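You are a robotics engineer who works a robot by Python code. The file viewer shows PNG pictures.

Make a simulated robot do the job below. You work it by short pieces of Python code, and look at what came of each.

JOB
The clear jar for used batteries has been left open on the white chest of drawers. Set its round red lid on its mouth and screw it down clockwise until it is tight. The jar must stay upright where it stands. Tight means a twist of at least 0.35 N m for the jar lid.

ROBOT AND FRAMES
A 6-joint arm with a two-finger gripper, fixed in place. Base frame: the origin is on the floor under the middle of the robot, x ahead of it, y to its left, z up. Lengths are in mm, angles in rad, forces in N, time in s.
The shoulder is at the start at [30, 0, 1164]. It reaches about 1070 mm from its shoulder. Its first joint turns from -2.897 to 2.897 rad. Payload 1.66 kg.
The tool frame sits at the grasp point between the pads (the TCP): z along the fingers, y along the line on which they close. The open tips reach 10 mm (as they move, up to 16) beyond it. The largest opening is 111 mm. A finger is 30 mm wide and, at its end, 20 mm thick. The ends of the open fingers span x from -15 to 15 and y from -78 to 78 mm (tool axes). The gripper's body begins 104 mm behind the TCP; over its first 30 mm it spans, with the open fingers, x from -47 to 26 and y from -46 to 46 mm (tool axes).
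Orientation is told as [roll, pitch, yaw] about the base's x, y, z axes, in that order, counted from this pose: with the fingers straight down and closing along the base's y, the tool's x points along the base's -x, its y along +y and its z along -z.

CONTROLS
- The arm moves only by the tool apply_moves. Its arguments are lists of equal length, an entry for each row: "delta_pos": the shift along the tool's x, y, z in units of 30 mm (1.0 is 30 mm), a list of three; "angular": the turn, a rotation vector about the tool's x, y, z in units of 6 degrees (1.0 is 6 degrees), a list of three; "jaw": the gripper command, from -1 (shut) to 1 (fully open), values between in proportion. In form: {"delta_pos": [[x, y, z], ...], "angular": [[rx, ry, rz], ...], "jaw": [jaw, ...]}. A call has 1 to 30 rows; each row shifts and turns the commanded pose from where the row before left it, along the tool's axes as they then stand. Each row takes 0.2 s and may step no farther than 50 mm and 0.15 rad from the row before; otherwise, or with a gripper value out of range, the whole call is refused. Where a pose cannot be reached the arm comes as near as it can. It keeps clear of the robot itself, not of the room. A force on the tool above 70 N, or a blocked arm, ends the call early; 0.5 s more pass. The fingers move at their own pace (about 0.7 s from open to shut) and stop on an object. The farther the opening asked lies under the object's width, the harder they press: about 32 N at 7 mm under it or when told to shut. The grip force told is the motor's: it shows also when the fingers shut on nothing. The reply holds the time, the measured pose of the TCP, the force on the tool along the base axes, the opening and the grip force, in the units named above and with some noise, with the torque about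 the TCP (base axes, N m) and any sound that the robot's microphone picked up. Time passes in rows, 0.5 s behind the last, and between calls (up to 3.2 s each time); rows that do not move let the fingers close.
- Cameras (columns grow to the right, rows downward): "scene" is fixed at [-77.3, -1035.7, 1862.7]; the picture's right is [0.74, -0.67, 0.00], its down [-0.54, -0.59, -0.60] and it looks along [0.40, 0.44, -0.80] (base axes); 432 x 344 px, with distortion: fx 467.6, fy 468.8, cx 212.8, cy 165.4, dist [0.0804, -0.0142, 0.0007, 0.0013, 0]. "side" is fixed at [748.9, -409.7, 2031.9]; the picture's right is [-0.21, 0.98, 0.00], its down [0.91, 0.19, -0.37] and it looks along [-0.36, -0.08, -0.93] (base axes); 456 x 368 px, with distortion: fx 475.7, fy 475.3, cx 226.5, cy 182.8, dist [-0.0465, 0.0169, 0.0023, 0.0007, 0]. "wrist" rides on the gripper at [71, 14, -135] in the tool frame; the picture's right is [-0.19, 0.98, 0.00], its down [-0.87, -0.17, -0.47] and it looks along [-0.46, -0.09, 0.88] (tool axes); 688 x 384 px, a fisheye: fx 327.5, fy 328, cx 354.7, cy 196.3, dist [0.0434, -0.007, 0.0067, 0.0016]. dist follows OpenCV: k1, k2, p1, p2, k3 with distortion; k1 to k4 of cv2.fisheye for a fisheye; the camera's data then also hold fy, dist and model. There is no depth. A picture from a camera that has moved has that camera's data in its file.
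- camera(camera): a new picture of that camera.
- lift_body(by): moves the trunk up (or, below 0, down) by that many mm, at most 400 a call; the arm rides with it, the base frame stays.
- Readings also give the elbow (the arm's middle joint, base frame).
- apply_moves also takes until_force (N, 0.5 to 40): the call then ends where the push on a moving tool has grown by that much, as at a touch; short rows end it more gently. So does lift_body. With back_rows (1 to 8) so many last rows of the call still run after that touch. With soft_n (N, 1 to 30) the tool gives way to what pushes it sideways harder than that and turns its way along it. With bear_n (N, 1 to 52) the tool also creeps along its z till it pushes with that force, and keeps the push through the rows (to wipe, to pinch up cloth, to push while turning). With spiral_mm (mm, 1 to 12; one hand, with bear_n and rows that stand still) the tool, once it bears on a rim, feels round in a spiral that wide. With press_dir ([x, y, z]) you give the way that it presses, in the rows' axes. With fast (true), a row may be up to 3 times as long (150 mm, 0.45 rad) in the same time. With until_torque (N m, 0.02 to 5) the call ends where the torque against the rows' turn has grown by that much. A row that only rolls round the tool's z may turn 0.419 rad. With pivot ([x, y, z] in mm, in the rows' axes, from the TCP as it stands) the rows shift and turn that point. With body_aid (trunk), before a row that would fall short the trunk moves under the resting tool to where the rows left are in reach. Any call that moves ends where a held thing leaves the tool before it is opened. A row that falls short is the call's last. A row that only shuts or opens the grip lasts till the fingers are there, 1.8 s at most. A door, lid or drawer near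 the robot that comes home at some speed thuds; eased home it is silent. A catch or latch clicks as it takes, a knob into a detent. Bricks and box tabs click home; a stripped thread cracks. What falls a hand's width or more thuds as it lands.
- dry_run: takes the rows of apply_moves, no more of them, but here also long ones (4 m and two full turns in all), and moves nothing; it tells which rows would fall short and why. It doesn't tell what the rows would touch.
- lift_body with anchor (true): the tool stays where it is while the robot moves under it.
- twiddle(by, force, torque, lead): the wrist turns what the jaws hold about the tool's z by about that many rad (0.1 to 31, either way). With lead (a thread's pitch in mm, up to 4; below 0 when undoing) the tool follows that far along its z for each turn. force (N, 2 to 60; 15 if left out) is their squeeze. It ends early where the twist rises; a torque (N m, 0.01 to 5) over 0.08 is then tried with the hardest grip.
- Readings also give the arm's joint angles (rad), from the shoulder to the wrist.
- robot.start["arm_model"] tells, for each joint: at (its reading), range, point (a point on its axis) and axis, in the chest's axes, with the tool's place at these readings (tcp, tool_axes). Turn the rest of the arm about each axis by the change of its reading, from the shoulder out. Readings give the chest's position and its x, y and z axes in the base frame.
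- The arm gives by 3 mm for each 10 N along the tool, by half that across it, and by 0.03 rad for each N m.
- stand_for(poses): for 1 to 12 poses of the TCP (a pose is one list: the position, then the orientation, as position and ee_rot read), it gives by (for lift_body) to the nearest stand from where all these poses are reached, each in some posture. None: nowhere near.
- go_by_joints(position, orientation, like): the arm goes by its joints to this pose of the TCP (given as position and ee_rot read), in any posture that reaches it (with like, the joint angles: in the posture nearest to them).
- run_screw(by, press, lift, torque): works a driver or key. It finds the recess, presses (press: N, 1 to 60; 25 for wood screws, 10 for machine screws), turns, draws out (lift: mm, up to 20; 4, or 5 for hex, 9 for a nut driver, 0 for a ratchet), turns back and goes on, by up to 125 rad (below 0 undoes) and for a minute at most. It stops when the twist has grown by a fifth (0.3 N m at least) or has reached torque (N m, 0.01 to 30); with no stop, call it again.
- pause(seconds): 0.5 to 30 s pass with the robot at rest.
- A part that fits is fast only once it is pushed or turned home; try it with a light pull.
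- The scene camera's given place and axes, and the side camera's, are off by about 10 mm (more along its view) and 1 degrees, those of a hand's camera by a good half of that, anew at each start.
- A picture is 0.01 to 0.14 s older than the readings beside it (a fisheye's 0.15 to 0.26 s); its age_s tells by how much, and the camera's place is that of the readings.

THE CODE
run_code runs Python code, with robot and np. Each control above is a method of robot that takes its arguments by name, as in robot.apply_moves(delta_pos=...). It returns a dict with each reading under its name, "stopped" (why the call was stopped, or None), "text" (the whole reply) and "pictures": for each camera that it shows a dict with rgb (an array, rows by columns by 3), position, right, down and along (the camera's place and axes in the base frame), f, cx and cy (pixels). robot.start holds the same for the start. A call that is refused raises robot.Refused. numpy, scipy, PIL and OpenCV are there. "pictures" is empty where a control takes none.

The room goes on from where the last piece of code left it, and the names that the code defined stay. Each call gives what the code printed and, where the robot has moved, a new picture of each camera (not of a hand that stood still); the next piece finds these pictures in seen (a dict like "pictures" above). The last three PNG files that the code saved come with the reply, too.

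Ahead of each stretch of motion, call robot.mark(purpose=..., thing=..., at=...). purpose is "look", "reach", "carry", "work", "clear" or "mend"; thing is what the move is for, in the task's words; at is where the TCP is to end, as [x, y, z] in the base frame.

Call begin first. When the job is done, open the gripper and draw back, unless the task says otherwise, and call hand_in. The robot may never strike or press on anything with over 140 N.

Request:
begin()

```text
The code runs in /workdir/runs/start0.
t: 0.0
position: [424.7, -218.8, 1057.7]
ee_rot: [-0.001, 0.0, -0.002]
wrist_force: [0.4, -0.3, -0.4]
torque: [0.03, 0.03, -0.02]
opening: 110.6
grasp_force: 0.1
joint angles: [0.508, 0.232, 0.0, 2.262, 0.0, 1.571, -0.508]
elbow: [105.3, -40.0, 1527.3]
trunk travel left (down, up): [-161.0, 429.0]
chest position: [-0.7, 0.8, 1164.3]
chest axes: [[1.0, 0.0002, 0.0], [-0.0002, 1.0, 0.0], [0.0, 0.0, 1.0]]
at 0 s; pictures: scene, wrist, side
```

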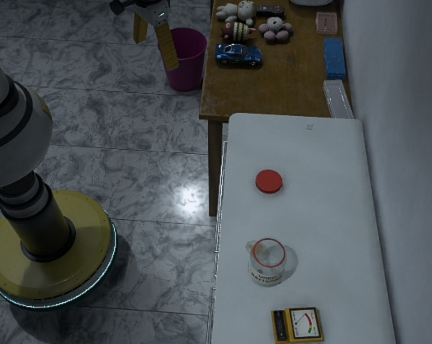

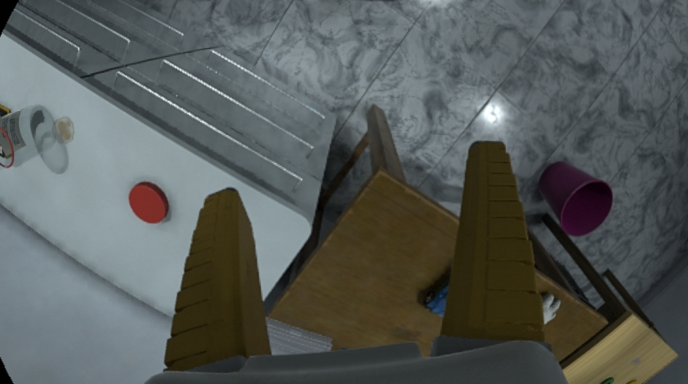

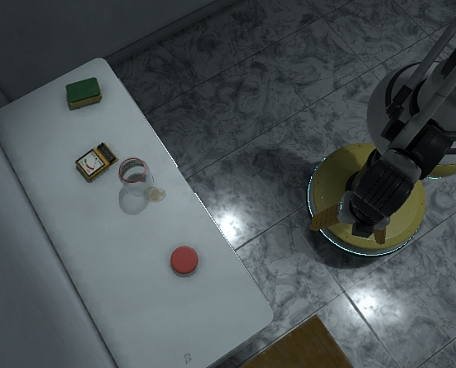

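```python
import numpy as np, cv2
from PIL import Image
S=robot.start
print({k:v for k,v in S.items() if k not in('pictures',)})
P=S['pictures']
for k,p in P.items():
    print(k,{a:b for a,b in p.items() if a!='rgb'})
def crop(p,box,s,name):
    im=Image.fromarray(p['rgb'] if isinstance(p,dict) else p).crop(box)
    im=im.resize((im.width*s,im.height*s),Image.BICUBIC); im.save(name)
crop(P['scene'],(220,150,340,344),6,'a.png')
crop(P['side'],(70,130,220,290),7,'b.png')
crop(P['wrist'],(0,80,200,240),6,'c.png')
```

```text
{'stopped': None, 'text': 't: 0.0\nposition: [424.7, -218.8, 1057.7]\nee_rot: [-0.001, 0.0, -0.002]\nwrist_force: [0.4, -0.3, -0.4]\ntorque: [0.03, 0.03, -0.02]\nopening: 110.6\ngrasp_force: 0.1\njoint angles: [0.508, 0.232, 0.0, 2.262, 0.0, 1.571, -0.508]\nelbow: [105.3, -40.0, 1527.3]\ntrunk travel left (down, up): [-161.0, 429.0]\nchest position: [-0.7, 0.8, 1164.3]\nchest axes: [[1.0, 0.0002, 0.0], [-0.0002, 1.0, 0.0], [0.0, 0.0, 1.0]]', 't': 0.0, 'position': [424.7, -218.8, 1057.7], 'ee_rot': [-0.001, 0.0, -0.002], 'wrist_force': [0.4, -0.3, -0.4], 'torque': [0.03, 0.03, -0.02], 'opening': 110.6, 'grasp_force': 0.1, 'joint angles': [0.508, 0.232, 0.0, 2.262, 0.0, 1.571, -0.508], 'elbow': [105.3, -40.0, 1527.3], 'trunk travel left (down, up)': [-161.0, 429.0], 'chest position': [-0.7, 0.8, 1164.3], 'chest axes': [[1.0, 0.0002, 0.0], [-0.0002, 1.0, 0.0], [0.0, 0.0, 1.0]], 'arm_model': {'at': [0.50772, 0.23143, 0.0, 2.2623, 0.0, 1.5708, -0.50789], 'range': [[-2.86234, 2.86234], [-0.90757, 1.46608], [0.0, 0.0], [0.48869, 2.9147], [-2.86234, 2.86234], [-2.00713, 2.00713], [-3.00197, 3.00197]], 'point': [[30.0, 0.0, -167.5], [30.0, 0.0, 0.0], [52.5, -12.5, 109.3], [105.0, -41.7, 364.4], [337.7, -171.2, 144.0], [425.1, -219.8, 144.0], [425.1, -219.8, 79.0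]], 'axis': [[0.0, 0.0, -1.0], [0.0, 0.0, 0.0], [0.0, 0.0, 0.0], [0.0, 0.0, 0.0], [0.8739, -0.4862, 0.0], [0.4862, 0.8739, -0.0001], [0.0, -0.0001, -1.0]], 'slides': [False, False, False, False, False, False, False], 'tcp': [425.1, -219.8, -105.8], 'tool_axes': [[-1.0, -0.0002, 0.0], [-0.0002, 1.0, -0.0001], [0.0, -0.0001, -1.0]]}}
scene {'position': array([  -77.3, -1035.7,  1862.7]), 'right': array([ 0.7407, -0.6718,  0.    ]), 'down': array([-0.5374, -0.5925, -0.6001]), 'along': array([ 0.4032,  0.4445, -0.7999]), 'f': 467.6, 'cx': 212.8, 'cy': 165.4, 'fy': 468.8, 'dist': array([ 0.0804, -0.0142,  0.0007,  0.0013,  0.    ]), 'model': 'radial', 'age_s': 0.056}
wrist {'position': array([ 353.8, -207.4, 1193.5]), 'right': array([ 0.1905,  0.9817, -0.0013]), 'down': array([ 0.8657, -0.1673,  0.4718]), 'along': array([ 0.4629, -0.091 , -0.8816]), 'f': 327.5, 'cx': 354.7, 'cy': 196.3, 'fy': 328.0, 'dist': array([ 0.0434, -0.007 ,  0.0067,  0.0016]), 'model': 'fisheye', 'age_s': 0.163}
side {'position': array([ 748.9, -409.7, 2031.9]), 'right': array([-0.2084,  0.978 ,  0.    ]), 'down': array([ 0.9074,  0.1934, -0.3731]), 'along': array([-0.3649, -0.0778, -0.9278]), 'f': 475.7, 'cx': 226.5, 'cy': 182.8, 'fy': 475.3, 'dist': array([-0.0465,  0.0169,  0.0023,  0.0007,  0.    ]), 'model': 'radial', 'age_s': 0.078}
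at 0 s; pictures: a.png, b.png, c.png
```

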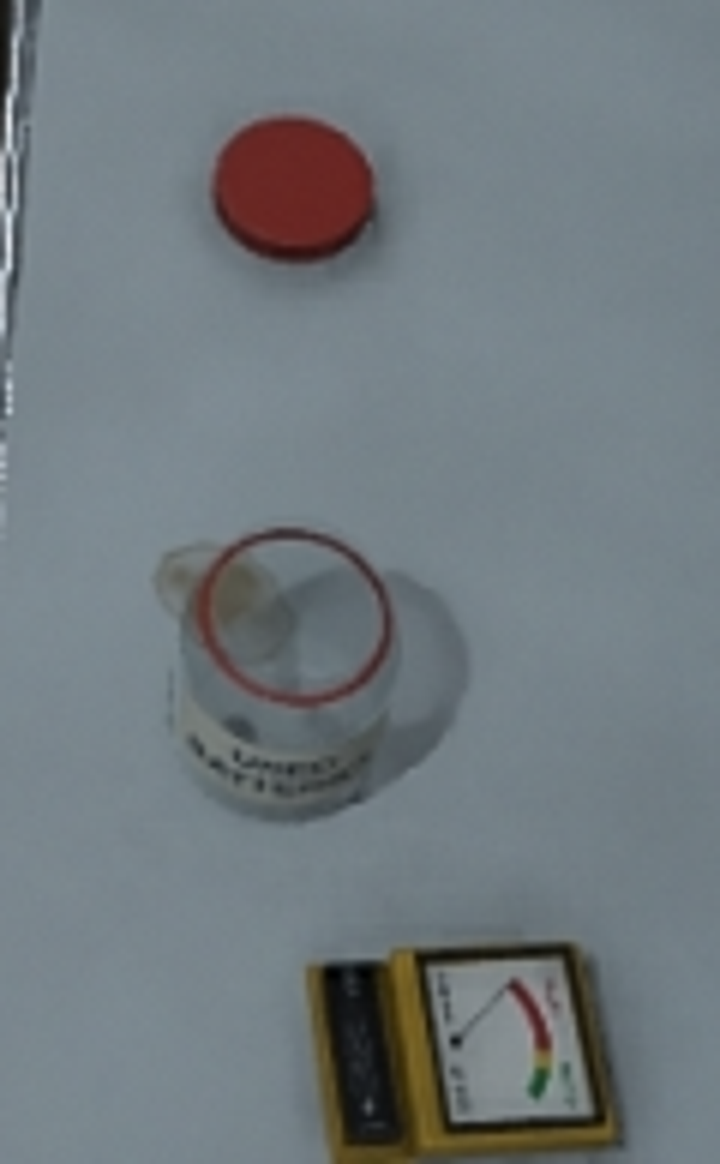

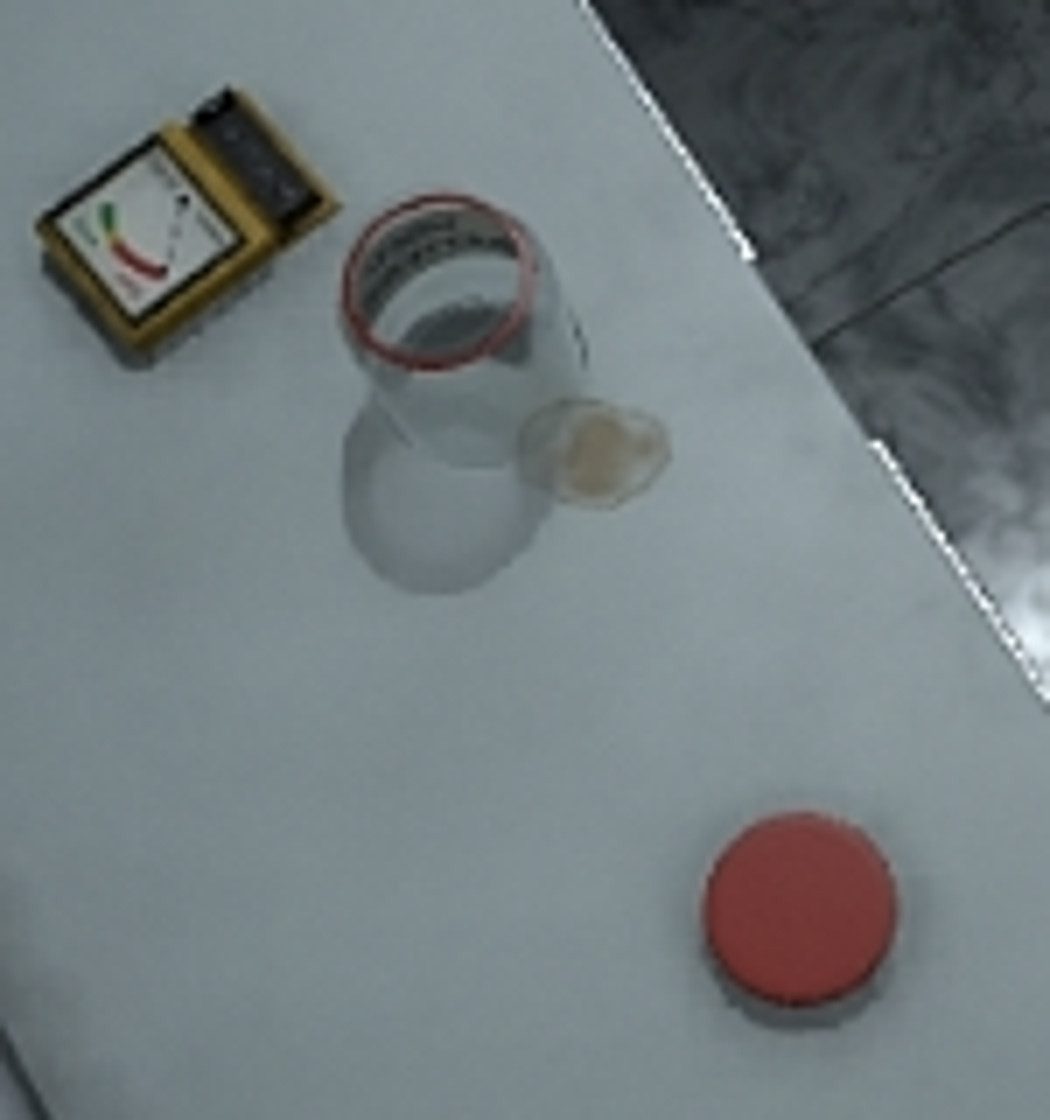

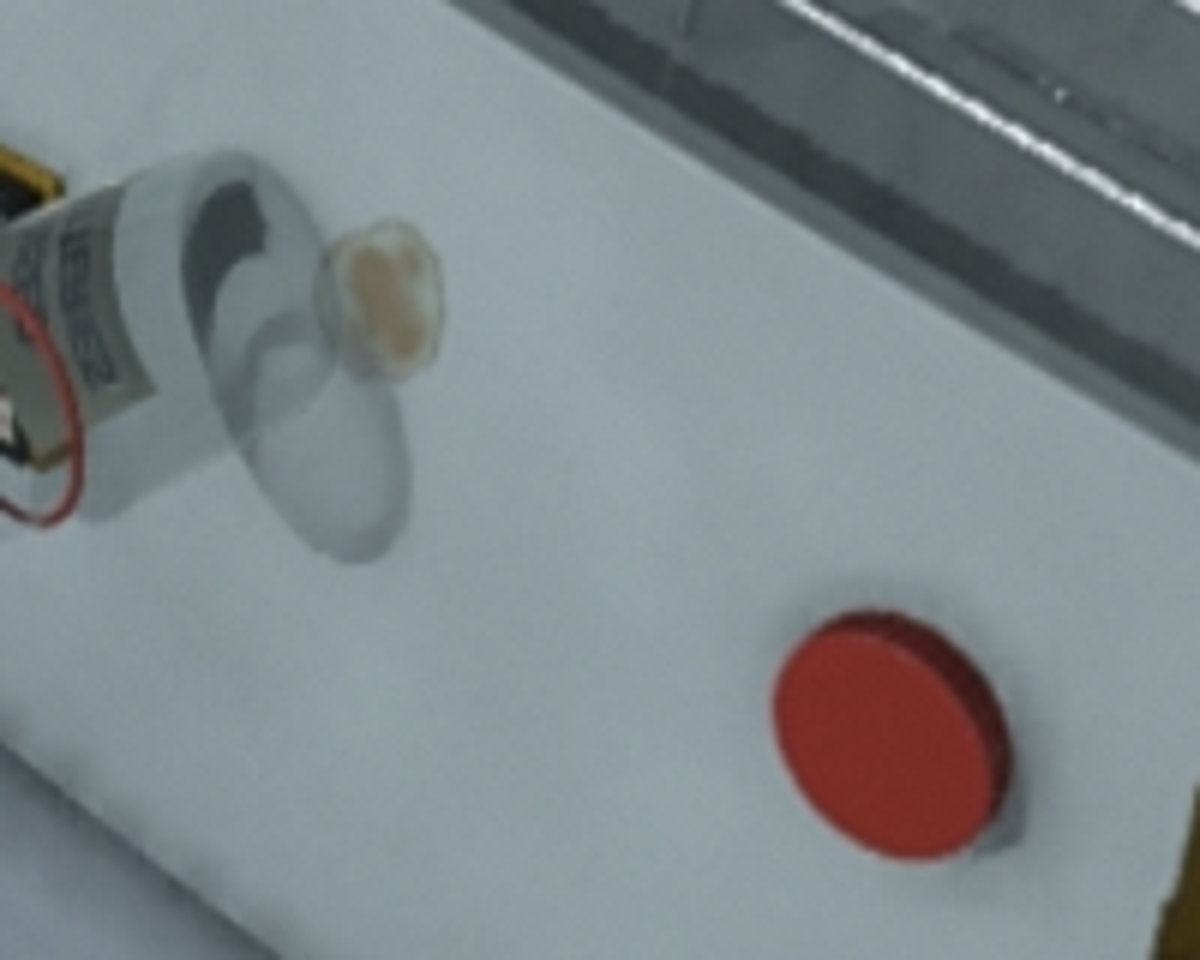

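```python
from scipy.spatial.transform import Rotation as Rot
from scipy.optimize import least_squares
def Kof(p): return np.array([[p['f'],0,p['cx']],[0,p.get('fy',p['f']),p['cy']],[0,0,1.]])
def Rof(p):
    R=np.array([p['right'],p['down'],p['along']],float).T
    u,s,vt=np.linalg.svd(R); return u@vt
def rays(p,uv):
    uv=np.array(uv,float).reshape(-1,1,2)
    if p['model']=='fisheye':
        K=Kof(p); x=(uv[:,0,0]-K[0,2])/K[0,0]; y=(uv[:,0,1]-K[1,2])/K[1,1]
        td=np.hypot(x,y); k=p['dist']; t=td.copy()
        for i in range(30):
            f=t*(1+k[0]*t**2+k[1]*t**4+k[2]*t**6+k[3]*t**8)-td
            t-=f/(1+3*k[0]*t**2+5*k[1]*t**4+7*k[2]*t**6+9*k[3]*t**8)
        d=np.c_[np.sin(t)*x/np.maximum(td,1e-9),np.sin(t)*y/np.maximum(td,1e-9),np.cos(t)]
    else:
        n=cv2.undistortPoints(uv,Kof(p),np.array(p['dist'])).reshape(-1,2)
        d=np.c_[n,np.ones(len(n))]
    d=d@Rof(p).T
    return d/np.linalg.norm(d,axis=1)[:,None]
def proj(p,X):
    X=np.array(X,float).reshape(-1,3)
    c=(X-p['position'])@Rof(p); K=Kof(p)
    if p['model']=='fisheye':
        r=np.hypot(c[:,0],c[:,1]); t=np.arctan2(r,c[:,2]); k=p['dist']
        td=t*(1+k[0]*t**2+k[1]*t**4+k[2]*t**6+k[3]*t**8)
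        return np.c_[K[0,0]*td*c[:,0]/r+K[0,2],K[1,1]*td*c[:,1]/r+K[1,2]]
    return cv2.projectPoints(c,np.zeros(3),np.zeros(3),K,np.array(p['dist']))[0].reshape(-1,2)
def tri(obs):
    A=np.zeros((3,3));b=np.zeros(3)
    for p,uv in obs:
        d=rays(p,uv)[0]; M=np.eye(3)-np.outer(d,d); A+=M; b+=M@p['position']
    X=np.linalg.solve(A,b)
    return X,[np.round(proj(p,X)[0]-uv,1) for p,uv in obs]
def onz(p,uv,z):
    d=rays(p,uv); t=(z-p['position'][2])/d[:,2]; return p['position']+d*t[:,None]
def un(box,s,x,y): return (box[0]+(x+.5)/s-.5, box[1]+(y+.5)/s-.5)
A=lambda x,y:un((220,150),6,x,y); B=lambda x,y:un((70,130),7,x,y); C=lambda x,y:un((0,80),6,x,y)
print('lid',tri([(P['scene'],A(294,182)),(P['side'],B(800,906)),(P['wrist'],C(886,743))]))
print('lid',tri([(P['scene'],A(294,182)),(P['side'],B(800,906))]))
print('mouth',tri([(P['scene'],A(295,617)),(P['side'],B(437,281))]))
print('stain',tri([(P['scene'],A(237,592)),(P['side'],B(597,457)),(P['wrist'],C(385,305))]))
print('corner',tri([(P['scene'],(230,115)),(P['side'],(273,318)),(P['wrist'],(311,228))]))
for n in P: 
    im=Image.fromarray(P[n]['rgb']); im.resize((im.width*(2 if n=='wrist' else 3),im.height*(2 if n=='wrist' else 3)),Image.BICUBIC).point(lambda v:min(255,int(v*1.4))).save(n+'.png')
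```

```text
lid (array([ 515.00125102, -579.91118254,  805.58244758]), [array([-7.6,  2.3]), array([-2.6,  5.4]), array([-5.2,  4.9])])
lid (array([ 513.45271065, -586.00273471,  829.09848424]), [array([-5.6, -1. ]), array([-5.6,  2.4])])
mouth (array([ 327.7436157 , -759.33142111,  906.85791634]), [array([-4.8, -0.9]), array([-4. ,  1.5])])
stain (array([ 356.00506101, -703.26347581,  793.84649275]), [array([-7.4,  1.7]), array([-2.5,  5.5]), array([-5.5,  2.5])])
corner (array([ 609.03601287, -327.90273032,  799.52746464]), [array([-6.5,  1.5]), array([-2.9,  4. ]), array([-3.4,  6. ])])
at 0 s; pictures: scene.png, wrist.png, side.png
```

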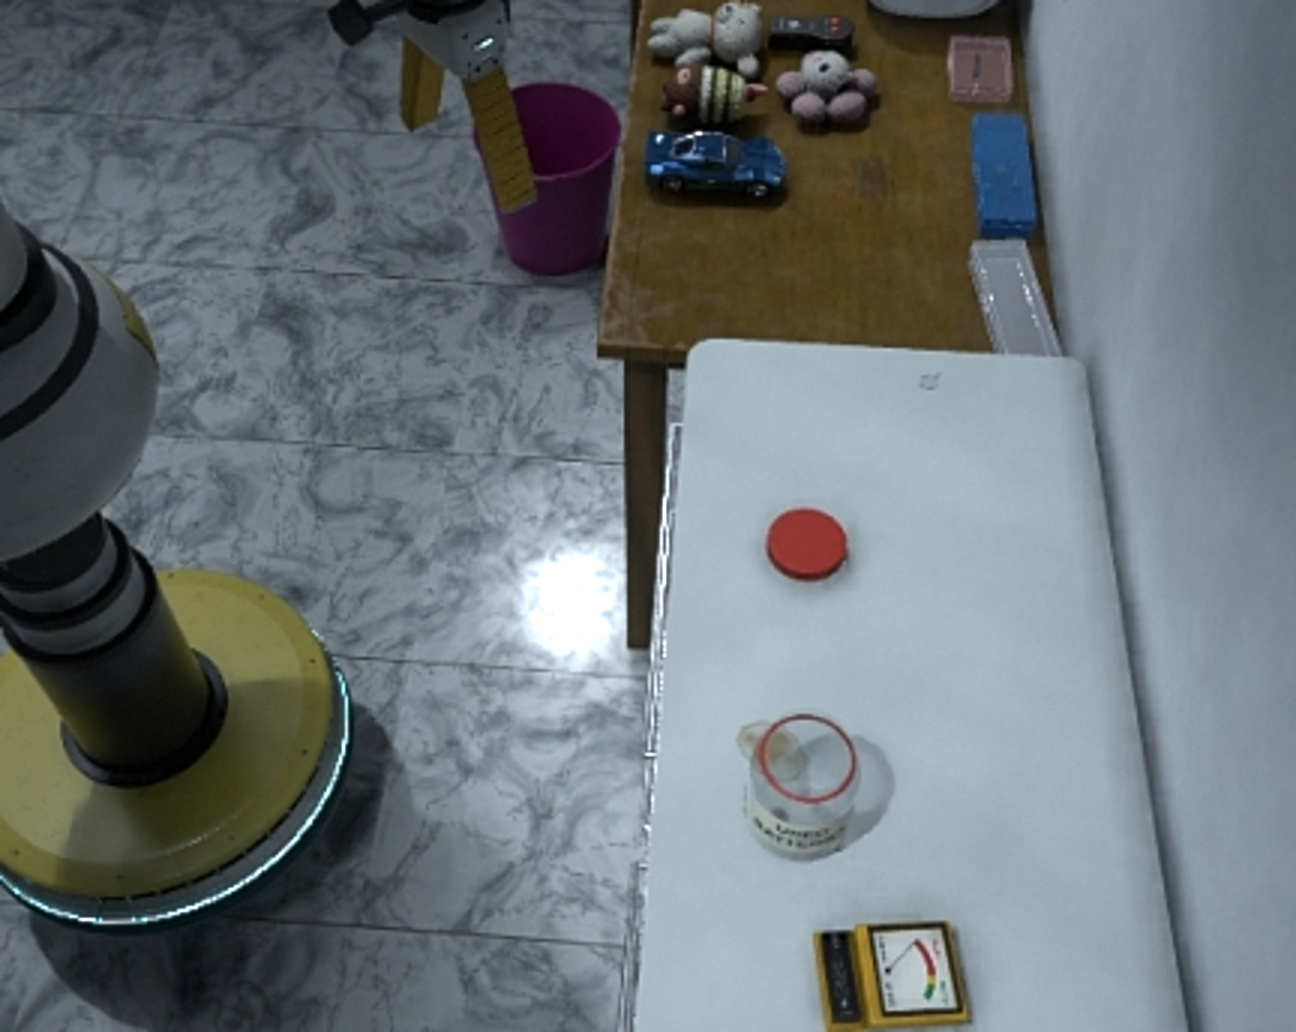

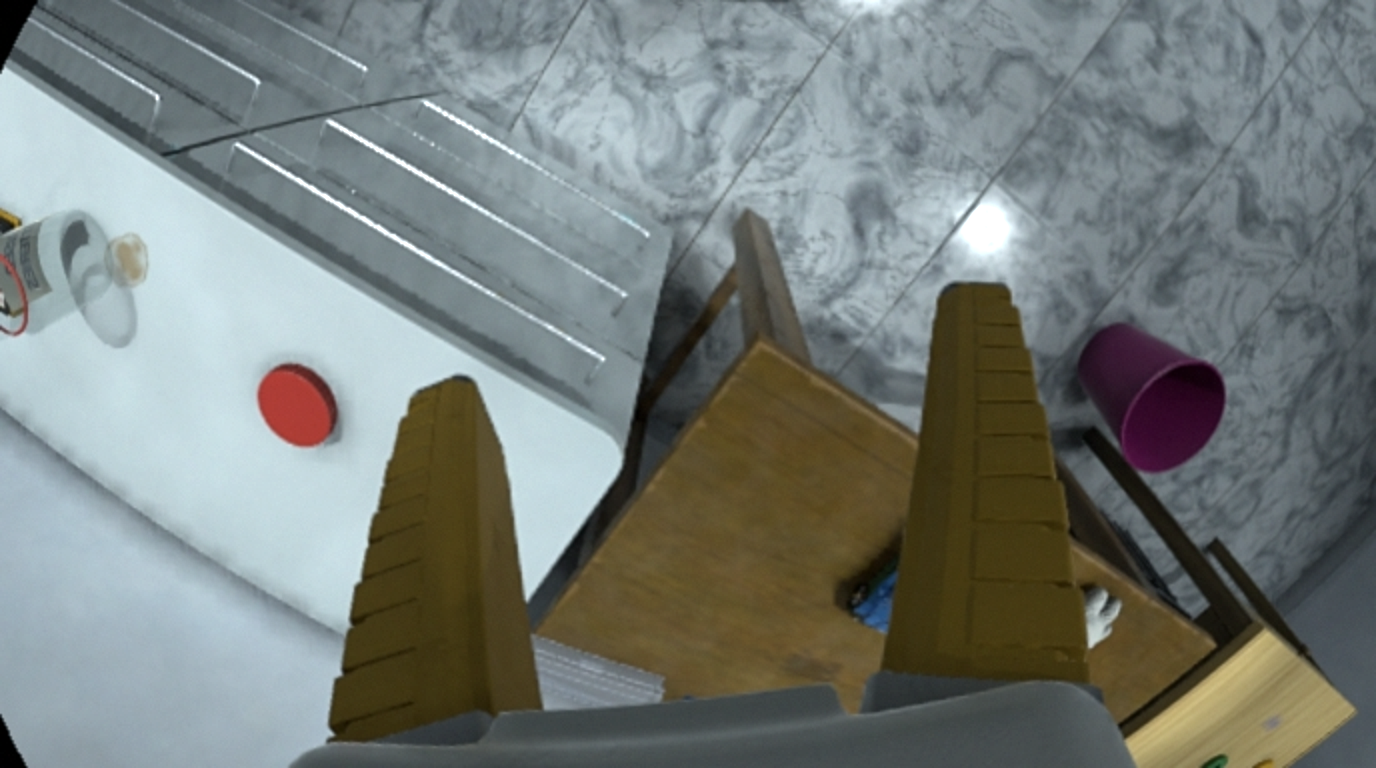

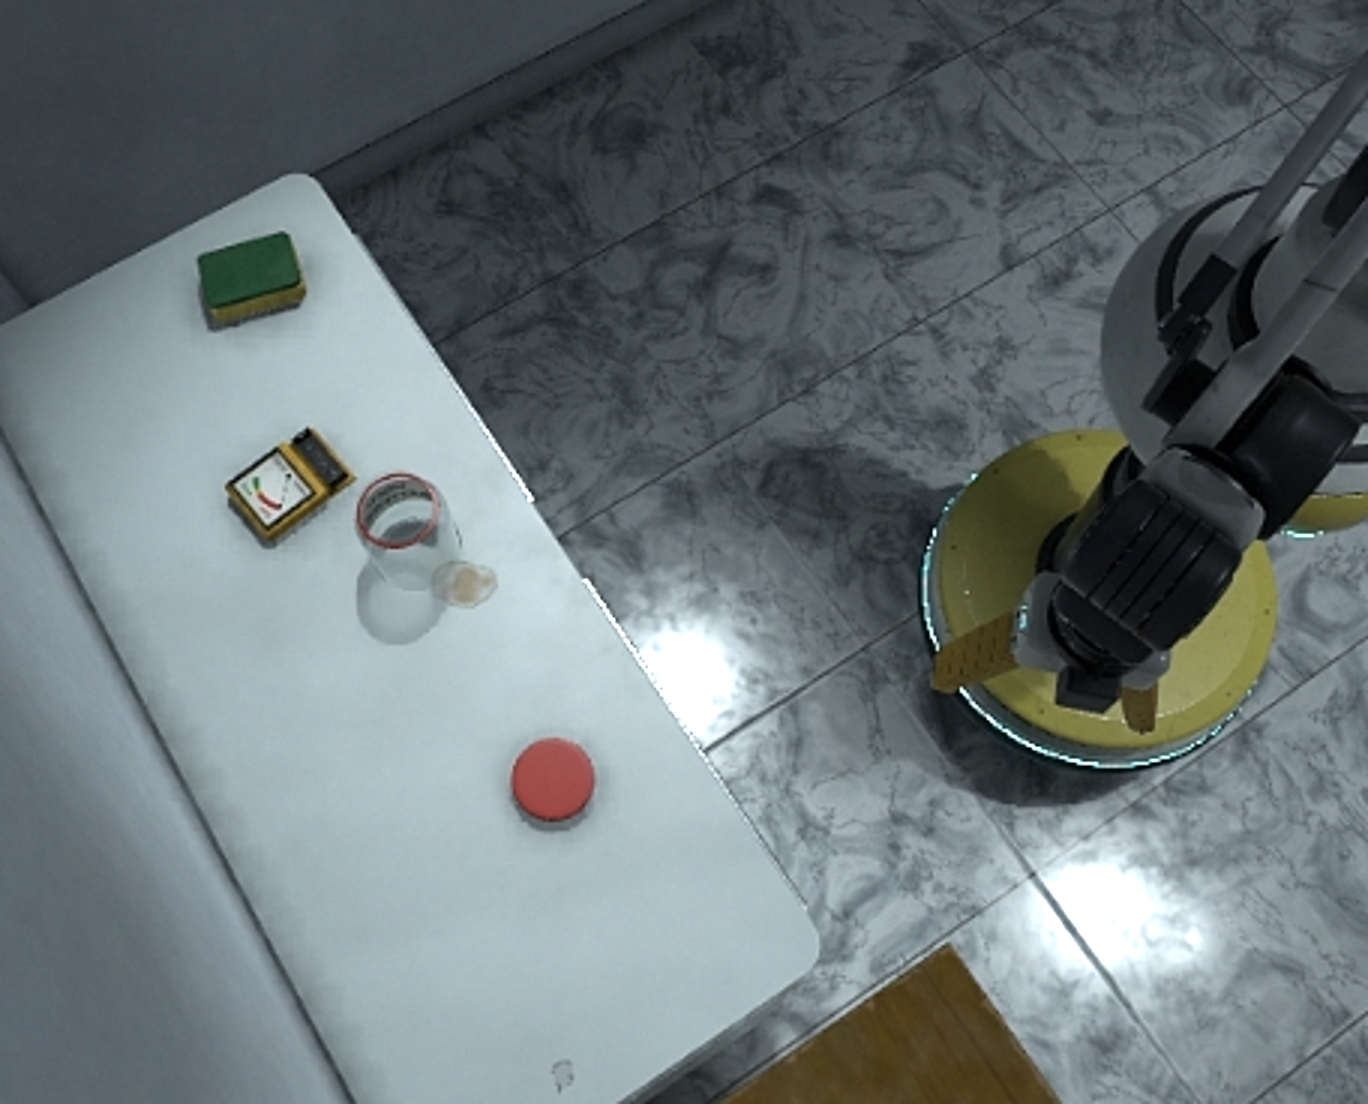

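```python
def avg(cam,n=8):
    ps=[robot.camera(camera=cam) for i in range(n)]
    pp=[r['pictures'][cam] for r in ps]
    p=dict(pp[-1]); p['f32']=np.mean([q['rgb'].astype(np.float32) for q in pp],0); p['rgb']=np.clip(p['f32']+.5,0,255).astype(np.uint8)
    for k in('position','right','down','along'): p[k]=np.mean([q[k] for q in pp],0)
    p['raw']=ps
    return p
V0={c:avg(c,10) for c in('scene','side','wrist')}
r=V0['wrist']['raw'][-1]
print({k:v for k,v in r.items() if k!='pictures'})
print([q['pictures']['wrist']['position'] for q in V0['wrist']['raw']])
def cropg(p,box,s,g=1.5):
    im=Image.fromarray(np.clip(p['f32']*g,0,255).astype(np.uint8)).crop(box)
    return im.resize((im.width*s,im.height*s),Image.BICUBIC)
cropg(V0['scene'],(235,228,305,298),14).save('a.png')
cropg(V0['side'],(108,148,178,218),14).save('b.png')
cropg(V0['wrist'],(0,95,85,180),12).save('c.png')
```

```text
{'stopped': None, 'text': 'taken', 'taken': ''}
[array([ 353.8, -207.4, 1193.5]), array([ 353.8, -207.4, 1193.5]), array([ 353.8, -207.4, 1193.5]), array([ 353.8, -207.4, 1193.5]), array([ 353.8, -207.4, 1193.5]), array([ 353.8, -207.4, 1193.5]), array([ 353.8, -207.4, 1193.5]), array([ 353.8, -207.4, 1193.5]), array([ 353.8, -207.4, 1193.5]), array([ 353.8, -207.4, 1193.5])]
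at 0 s; pictures: a.png, b.png, c.png
```

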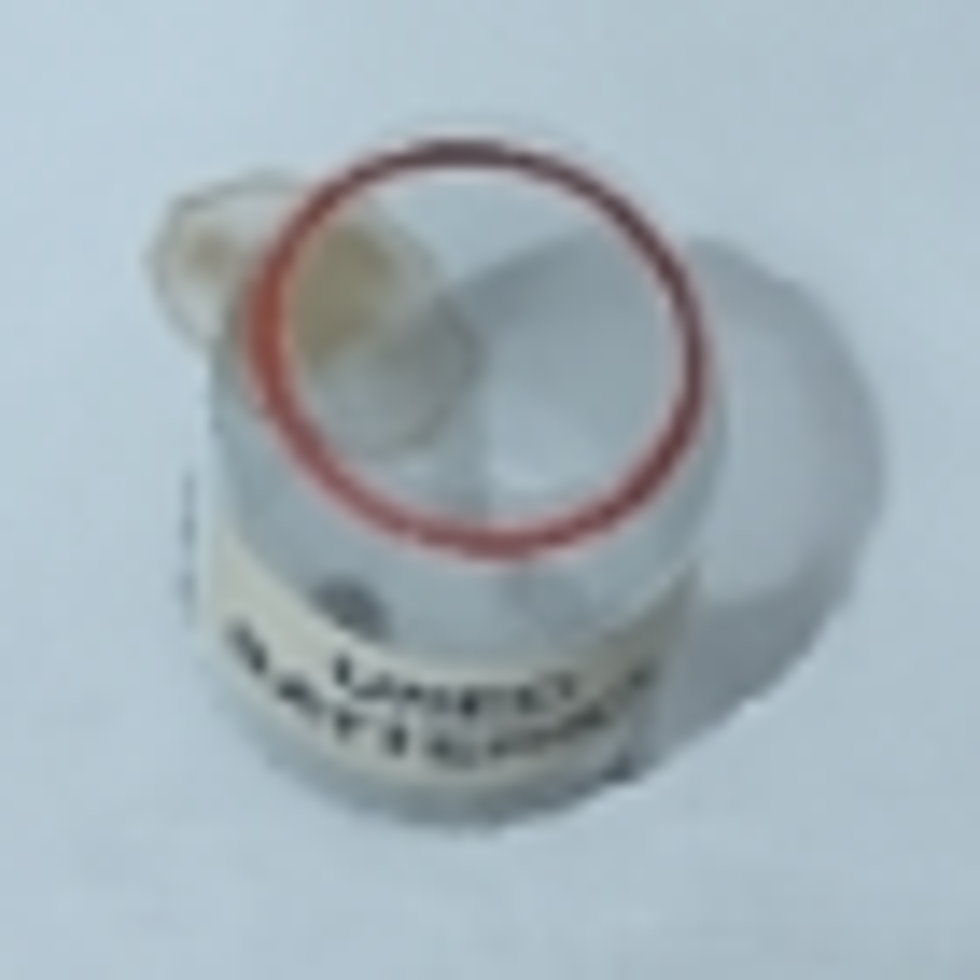

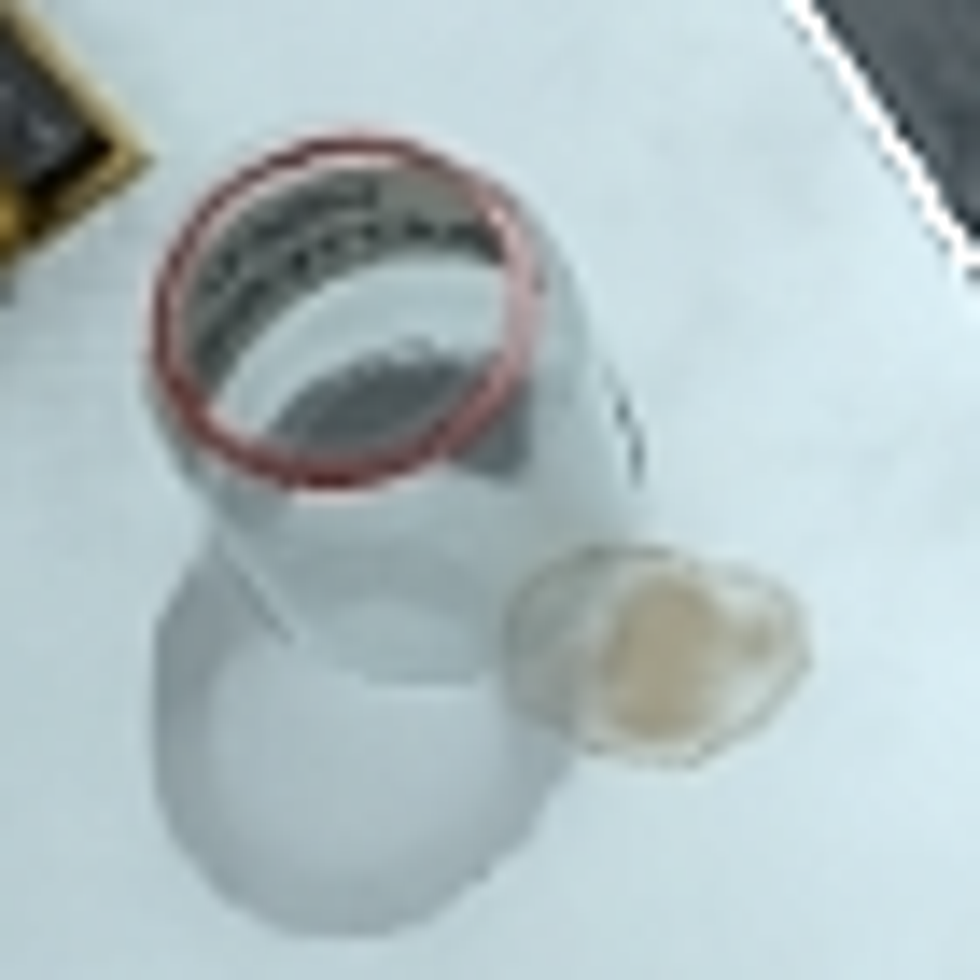

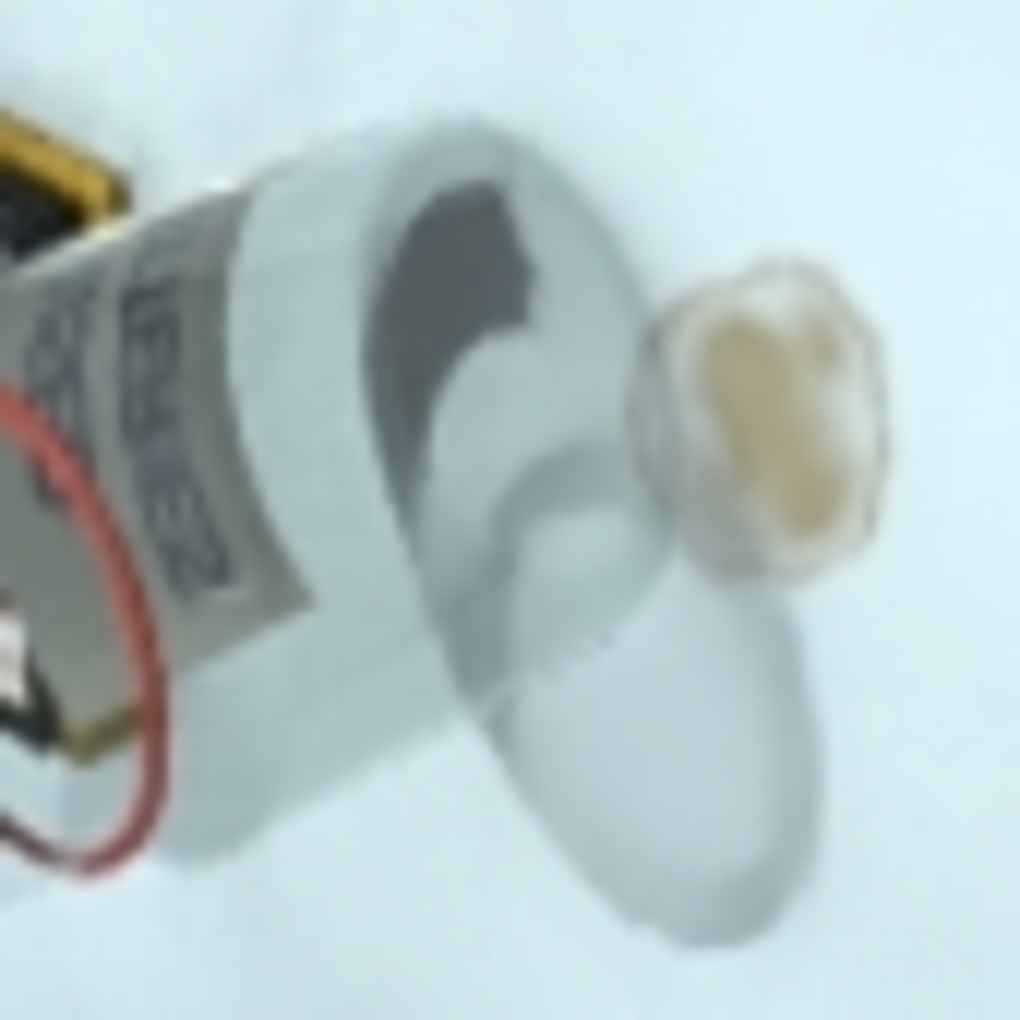

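```python
R0=np.diag([-1.,1,-1])
def Rt(rpy): return Rot.from_euler('xyz',rpy).as_matrix()@R0
def rows_from(p0,Ra,poses):
    dp=[];an=[];p=np.array(p0,float);R=Ra
    for q,Q in poses:
        dp.append((R.T@(np.array(q)-p)/30).tolist())
        an.append((Rot.from_matrix(R.T@Q).as_rotvec()/np.radians(6)).tolist())
        p=np.array(q,float);R=Q
    return dp,an
def show(r):
    print(r['text'])
for pose in ([515,-580,810,0,0,1.7],[515,-580,950,0,0,1.7],[328,-755,950,0,0,1.7],[328,-755,890,0,0,1.7],[332,-770,890,0,0,1.7],[340,-790,890,0,0,1.7],[350,-820,890,0,0,1.7]):
    print(pose,robot.stand_for(poses=[pose])['text'])
poses=[([515,-580,900],Rt([0,0,1.7])),([515,-580,805],Rt([0,0,1.7])),([515,-580,940],Rt([0,0,1.7])),([328,-755,940],Rt([0,0,1.7])),([328,-755,890],Rt([0,0,1.7])),([328,-755,890],Rt([0,0,-0.3])),([328,-755,890],Rt([0,0,-2.3])),([328,-755,890],Rt([0,0,-4.1]))]
dp,an=rows_from(S['position'],Rt(S['ee_rot']),poses)
print(robot.dry_run(delta_pos=dp,angular=an,jaw=[1]*len(dp)))
```

```text
[515, -580, 810, 0, 0, 1.7] by: -100.0
[515, -580, 950, 0, 0, 1.7] by: 0.0
[328, -755, 950, 0, 0, 1.7] by: None
[328, -755, 890, 0, 0, 1.7] by: None
[332, -770, 890, 0, 0, 1.7] by: None
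[340, -790, 890, 0, 0, 1.7] by: None
[350, -820, 890, 0, 0, 1.7] by: None
{'stopped': None, 'text': 'every row is in reach', 'every row is in reach': '', 'pictures': {}}
at 0 s; pictures: scene, wrist, side
```

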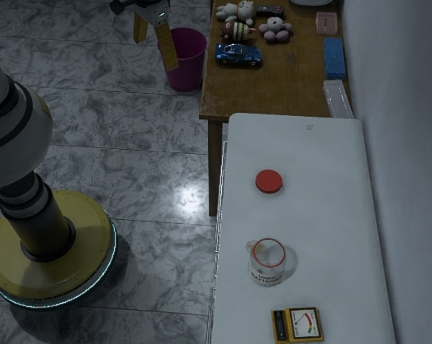

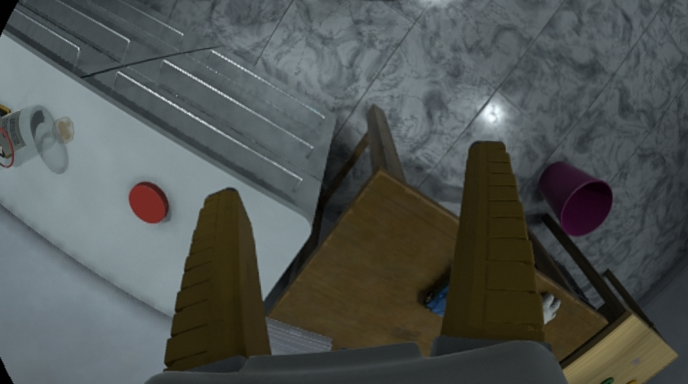

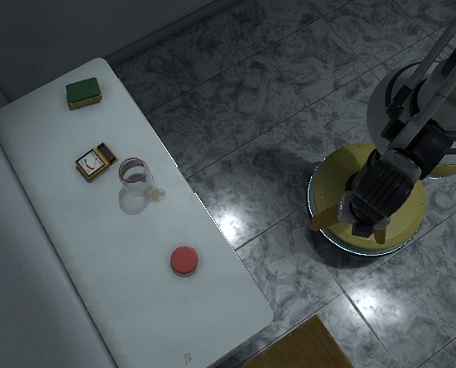

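```python
u=np.array([298,-755.]);u/=np.linalg.norm(u)
for z in(880,910,950):
  for d in (800,812,820,830,840,860):
    q=[30+u[0]*d,u[1]*d,z]
    poses=[([515,-580,900],Rt([0,0,1.7])),(q,Rt([0,0,1.7]))]
    dp,an=rows_from(S['position'],Rt(S['ee_rot']),poses)
    print(z,d,robot.dry_run(delta_pos=dp,angular=an,jaw=[1]*len(dp))['text'])
for d in(760,780,790,800,810):
    print(d,robot.stand_for(poses=[[30+u[0]*d,u[1]*d,900,0,0,0.]])['text'])
```

```text
880 800 every row is in reach
880 812 would fall short: row 2 (row 2: joint 2 at its end (1 is at the shoulder); short by 10.0 mm and 0.0 rad; the last pose is in reach with the trunk moved by -50.0 mm; with body_aid the robot looks for a place from which the rows are in reach)
880 820 would fall short: row 2 (row 2: joint 2 at its end (1 is at the shoulder); short by 29.0 mm and 0.0 rad; no clear posture reaches the last pose from here; it does with the tool turned by [-0.262, -0.035, 0.0] rad about the base axes; with body_aid the robot looks for a place from which the rows are in reach)
880 830 would fall short: row 2 (row 2: joint 2 at its end (1 is at the shoulder); short by 53.0 mm and 0.0 rad; no clear posture reaches the last pose from here; it does with the tool turned by [-0.314, -0.419, 0.0] rad about the base axes; with body_aid the robot looks for a place from which the rows are in reach)
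880 840 would fall short: row 2 (row 2: joint 2 at its end (1 is at the shoulder); short by 73.0 mm and 0.0 rad; no clear posture reaches the last pose from here; it does with the tool turned by [-0.314, -0.419, 0.0] rad about the base axes; with body_aid the robot looks for a place from which the rows are in reach)
880 860 would fall short: row 2 (row 2: joint 2 at its end (1 is at the shoulder); short by 105.0 mm and 0.0 rad; no clear posture reaches the last pose from here; it does with the tool turned by [-0.314, -0.419, 0.0] rad about the base axes; with body_aid the robot looks for a place from which the rows are in reach)
910 800 every row is in reach
910 812 every row is in reach
910 820 would fall short: row 2 (row 2: joint 2 at its end (1 is at the shoulder); short by 16.0 mm and 0.0 rad; no clear posture reaches the last pose from here; it does with the tool turned by [-0.262, -0.035, 0.0] rad about the base axes; with body_aid the robot looks for a place from which the rows are in reach)
910 830 would fall short: row 2 (row 2: joint 2 at its end (1 is at the shoulder); short by 41.0 mm and 0.0 rad; no clear posture reaches the last pose from here; it does with the tool turned by [-0.314, -0.419, 0.0] rad about the base axes; with body_aid the robot looks for a place from which the rows are in reach)
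910 840 would fall short: row 2 (row 2: joint 2 at its end (1 is at the shoulder); short by 64.0 mm and 0.0 rad; no clear posture reaches the last pose from here; it does with the tool turned by [-0.314, -0.419, 0.0] rad about the base axes; with body_aid the robot looks for a place from which the rows are in reach)
910 860 would fall short: row 2 (row 2: joint 2 at its end (1 is at the shoulder); short by 99.0 mm and 0.0 rad; no clear posture reaches the last pose from here; it does with the tool turned by [-0.314, -0.419, 0.0] rad about the base axes; with body_aid the robot looks for a place from which the rows are in reach)
950 800 every row is in reach
950 812 every row is in reach
950 820 would fall short: row 2 (row 2: joint 2 at its end (1 is at the shoulder); short by 10.0 mm and 0.0 rad; no clear posture reaches the last pose from here; it does with the tool turned by [-0.262, -0.035, 0.0] rad about the base axes; with body_aid the robot looks for a place from which the rows are in reach)
950 830 would fall short: row 2 (row 2: joint 2 at its end (1 is at the shoulder); short by 33.0 mm and 0.0 rad; no clear posture reaches the last pose from here; it does with the tool turned by [-0.314, -0.419, 0.0] rad about the base axes; with body_aid the robot looks for a place from which the rows are in reach)
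950 840 would fall short: row 2 (row 2: joint 2 at its end (1 is at the shoulder); short by 58.0 mm and 0.0 rad; no clear posture reaches the last pose from here; it does with the tool turned by [-0.314, -0.419, 0.0] rad about the base axes; with body_aid the robot looks for a place from which the rows are in reach)
950 860 would fall short: row 2 (row 2: joint 2 at its end (1 is at the shoulder); short by 96.0 mm and 0.0 rad; no clear posture reaches the last pose from here; it does with the tool turned by [-0.314, -0.419, 0.0] rad about the base axes; with body_aid the robot looks for a place from which the rows are in reach)
760 by: 0.0
780 by: None
790 by: None
800 by: None
810 by: None
at 0 s; pictures: scene, wrist, side
```

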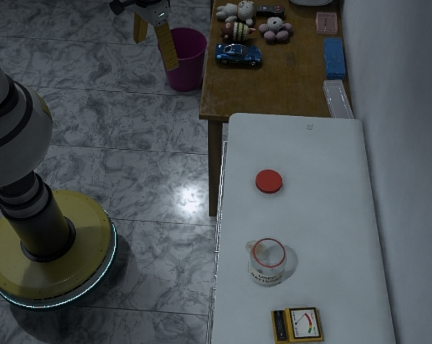

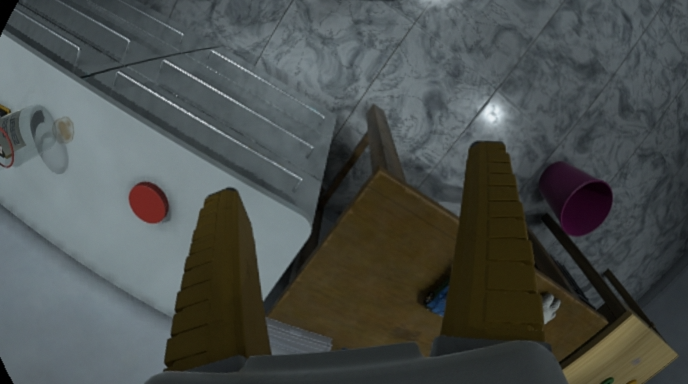

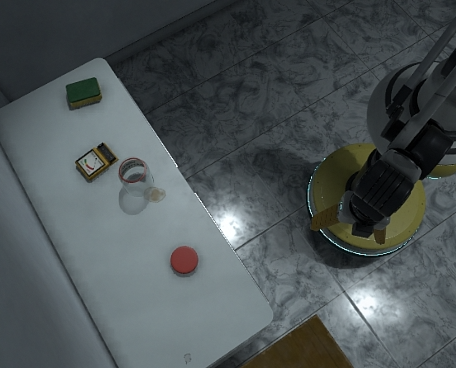

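```python
cur=dict(S)
def prof(n,e=2):
    v=np.ones(n)
    for i in range(min(e,n//2)):
        v[i]=v[-1-i]=(i+1)/(e+1)
    return np.cumsum(v)/v.sum()
def line(p0,y0,p1,y1,n,e=2):
    p0=np.array(p0,float);p1=np.array(p1,float)
    return [(p0+(p1-p0)*s,Rt([0,0,y0+(y1-y0)*s])) for s in prof(n,e)]
tgt=[515,-580,985]
poses=line(S['position'],-0.002,tgt,2.0,17)
dp,an=rows_from(S['position'],Rt(S['ee_rot']),poses)
print(robot.dry_run(delta_pos=dp,angular=an,jaw=[1]*len(dp))['text'])
robot.mark(purpose='reach',thing='round red lid',at=[515,-580,810])
r1=robot.apply_moves(delta_pos=dp,angular=an,jaw=[1]*len(dp)); show(r1)
V1={c:avg(c,8) for c in('scene','side','wrist')}
print({a:b for a,b in V1['wrist'].items() if a not in('rgb','f32','raw')})
```

```text
every row is in reach
t: 3.9
position: [515.1, -580.5, 985.5]
ee_rot: [0.001, -0.005, 2.003]
wrist_force: [-0.2, 0.1, 0.3]
torque: [-0.01, -0.01, 0.01]
opening: 110.6
grasp_force: 0.1
joint angles: [0.874, 1.077, 0.0, 1.881, 0.0, 1.576, -2.878]
elbow: [242.8, -254.8, 1339.6]
joints allow a turn about the tool's z of: [5.76, 0.0]
trunk travel left (down, up): [-161.0, 429.0]
chest position: [-0.8, 1.1, 1164.3]
chest axes: [[1.0, 0.0, 0.0001], [0.0, 1.0, -0.0003], [-0.0001, 0.0003, 1.0]]
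{'position': array([ 533.8, -654. , 1120.3]), 'right': array([-0.9707, -0.2402,  0.0029]), 'down': array([-0.2102,  0.8548,  0.4745]), 'along': array([-0.1165,  0.46  , -0.8802]), 'f': 327.5, 'cx': 354.7, 'cy': 196.3, 'fy': 328.0, 'dist': array([ 0.0434, -0.007 ,  0.0067,  0.0016]), 'model': 'fisheye', 'age_s': 0.183}
at 4 s; pictures: scene, wrist, side
```

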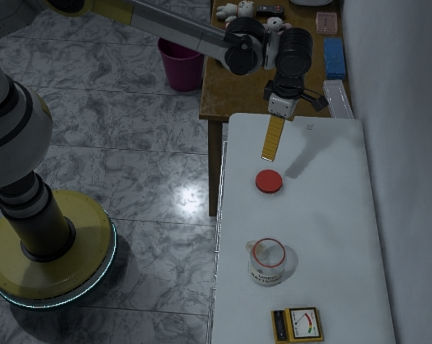

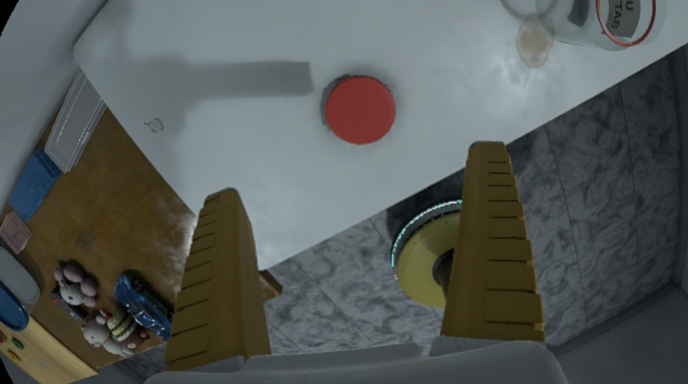

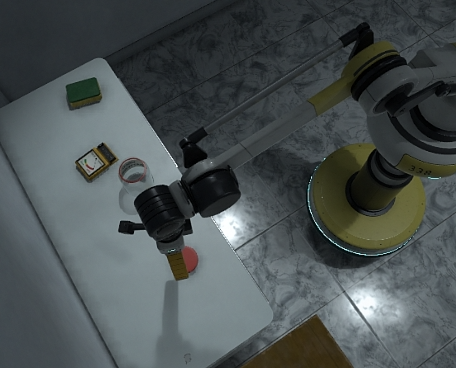

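```python
cropg(V1['wrist'],(490,0,688,90),6,1.7).save('a.png')
cropg(V1['wrist'],(310,60,410,160),9,1.7).save('b.png')
a=Image.new('RGB',(1200,800))
a.paste(cropg(V1['wrist'],(134,105,174,145),10,1.7),(0,0))
a.paste(cropg(V0['scene'],(290,107,330,147),10),(400,0))
a.paste(cropg(V0['side'],(167,328,207,368),10),(800,0))
a.paste(cropg(V0['wrist'],(124,178,174,228),8),(0,400))
a.paste(cropg(V0['scene'],(249,161,289,201),10),(400,400))
a.paste(cropg(V0['side'],(164,240,204,280),10),(800,400))
a.save('c.png')
print(tri([(V0['wrist'],C(886,743)),(V1['wrist'],(360,110))]))
print(tri([(V0['wrist'],C(385,305)),(V1['wrist'],(534,44))]))
```

```text
(array([ 511.69381268, -578.95882644,  791.51395121]), [array([-1.2, -1.4]), array([-2.9,  0.4])])
(array([ 353.18870059, -700.35851917,  786.05167585]), [array([-2., -1.]), array([-3.6,  0.2])])
at 4 s; pictures: a.png, b.png, c.png
```

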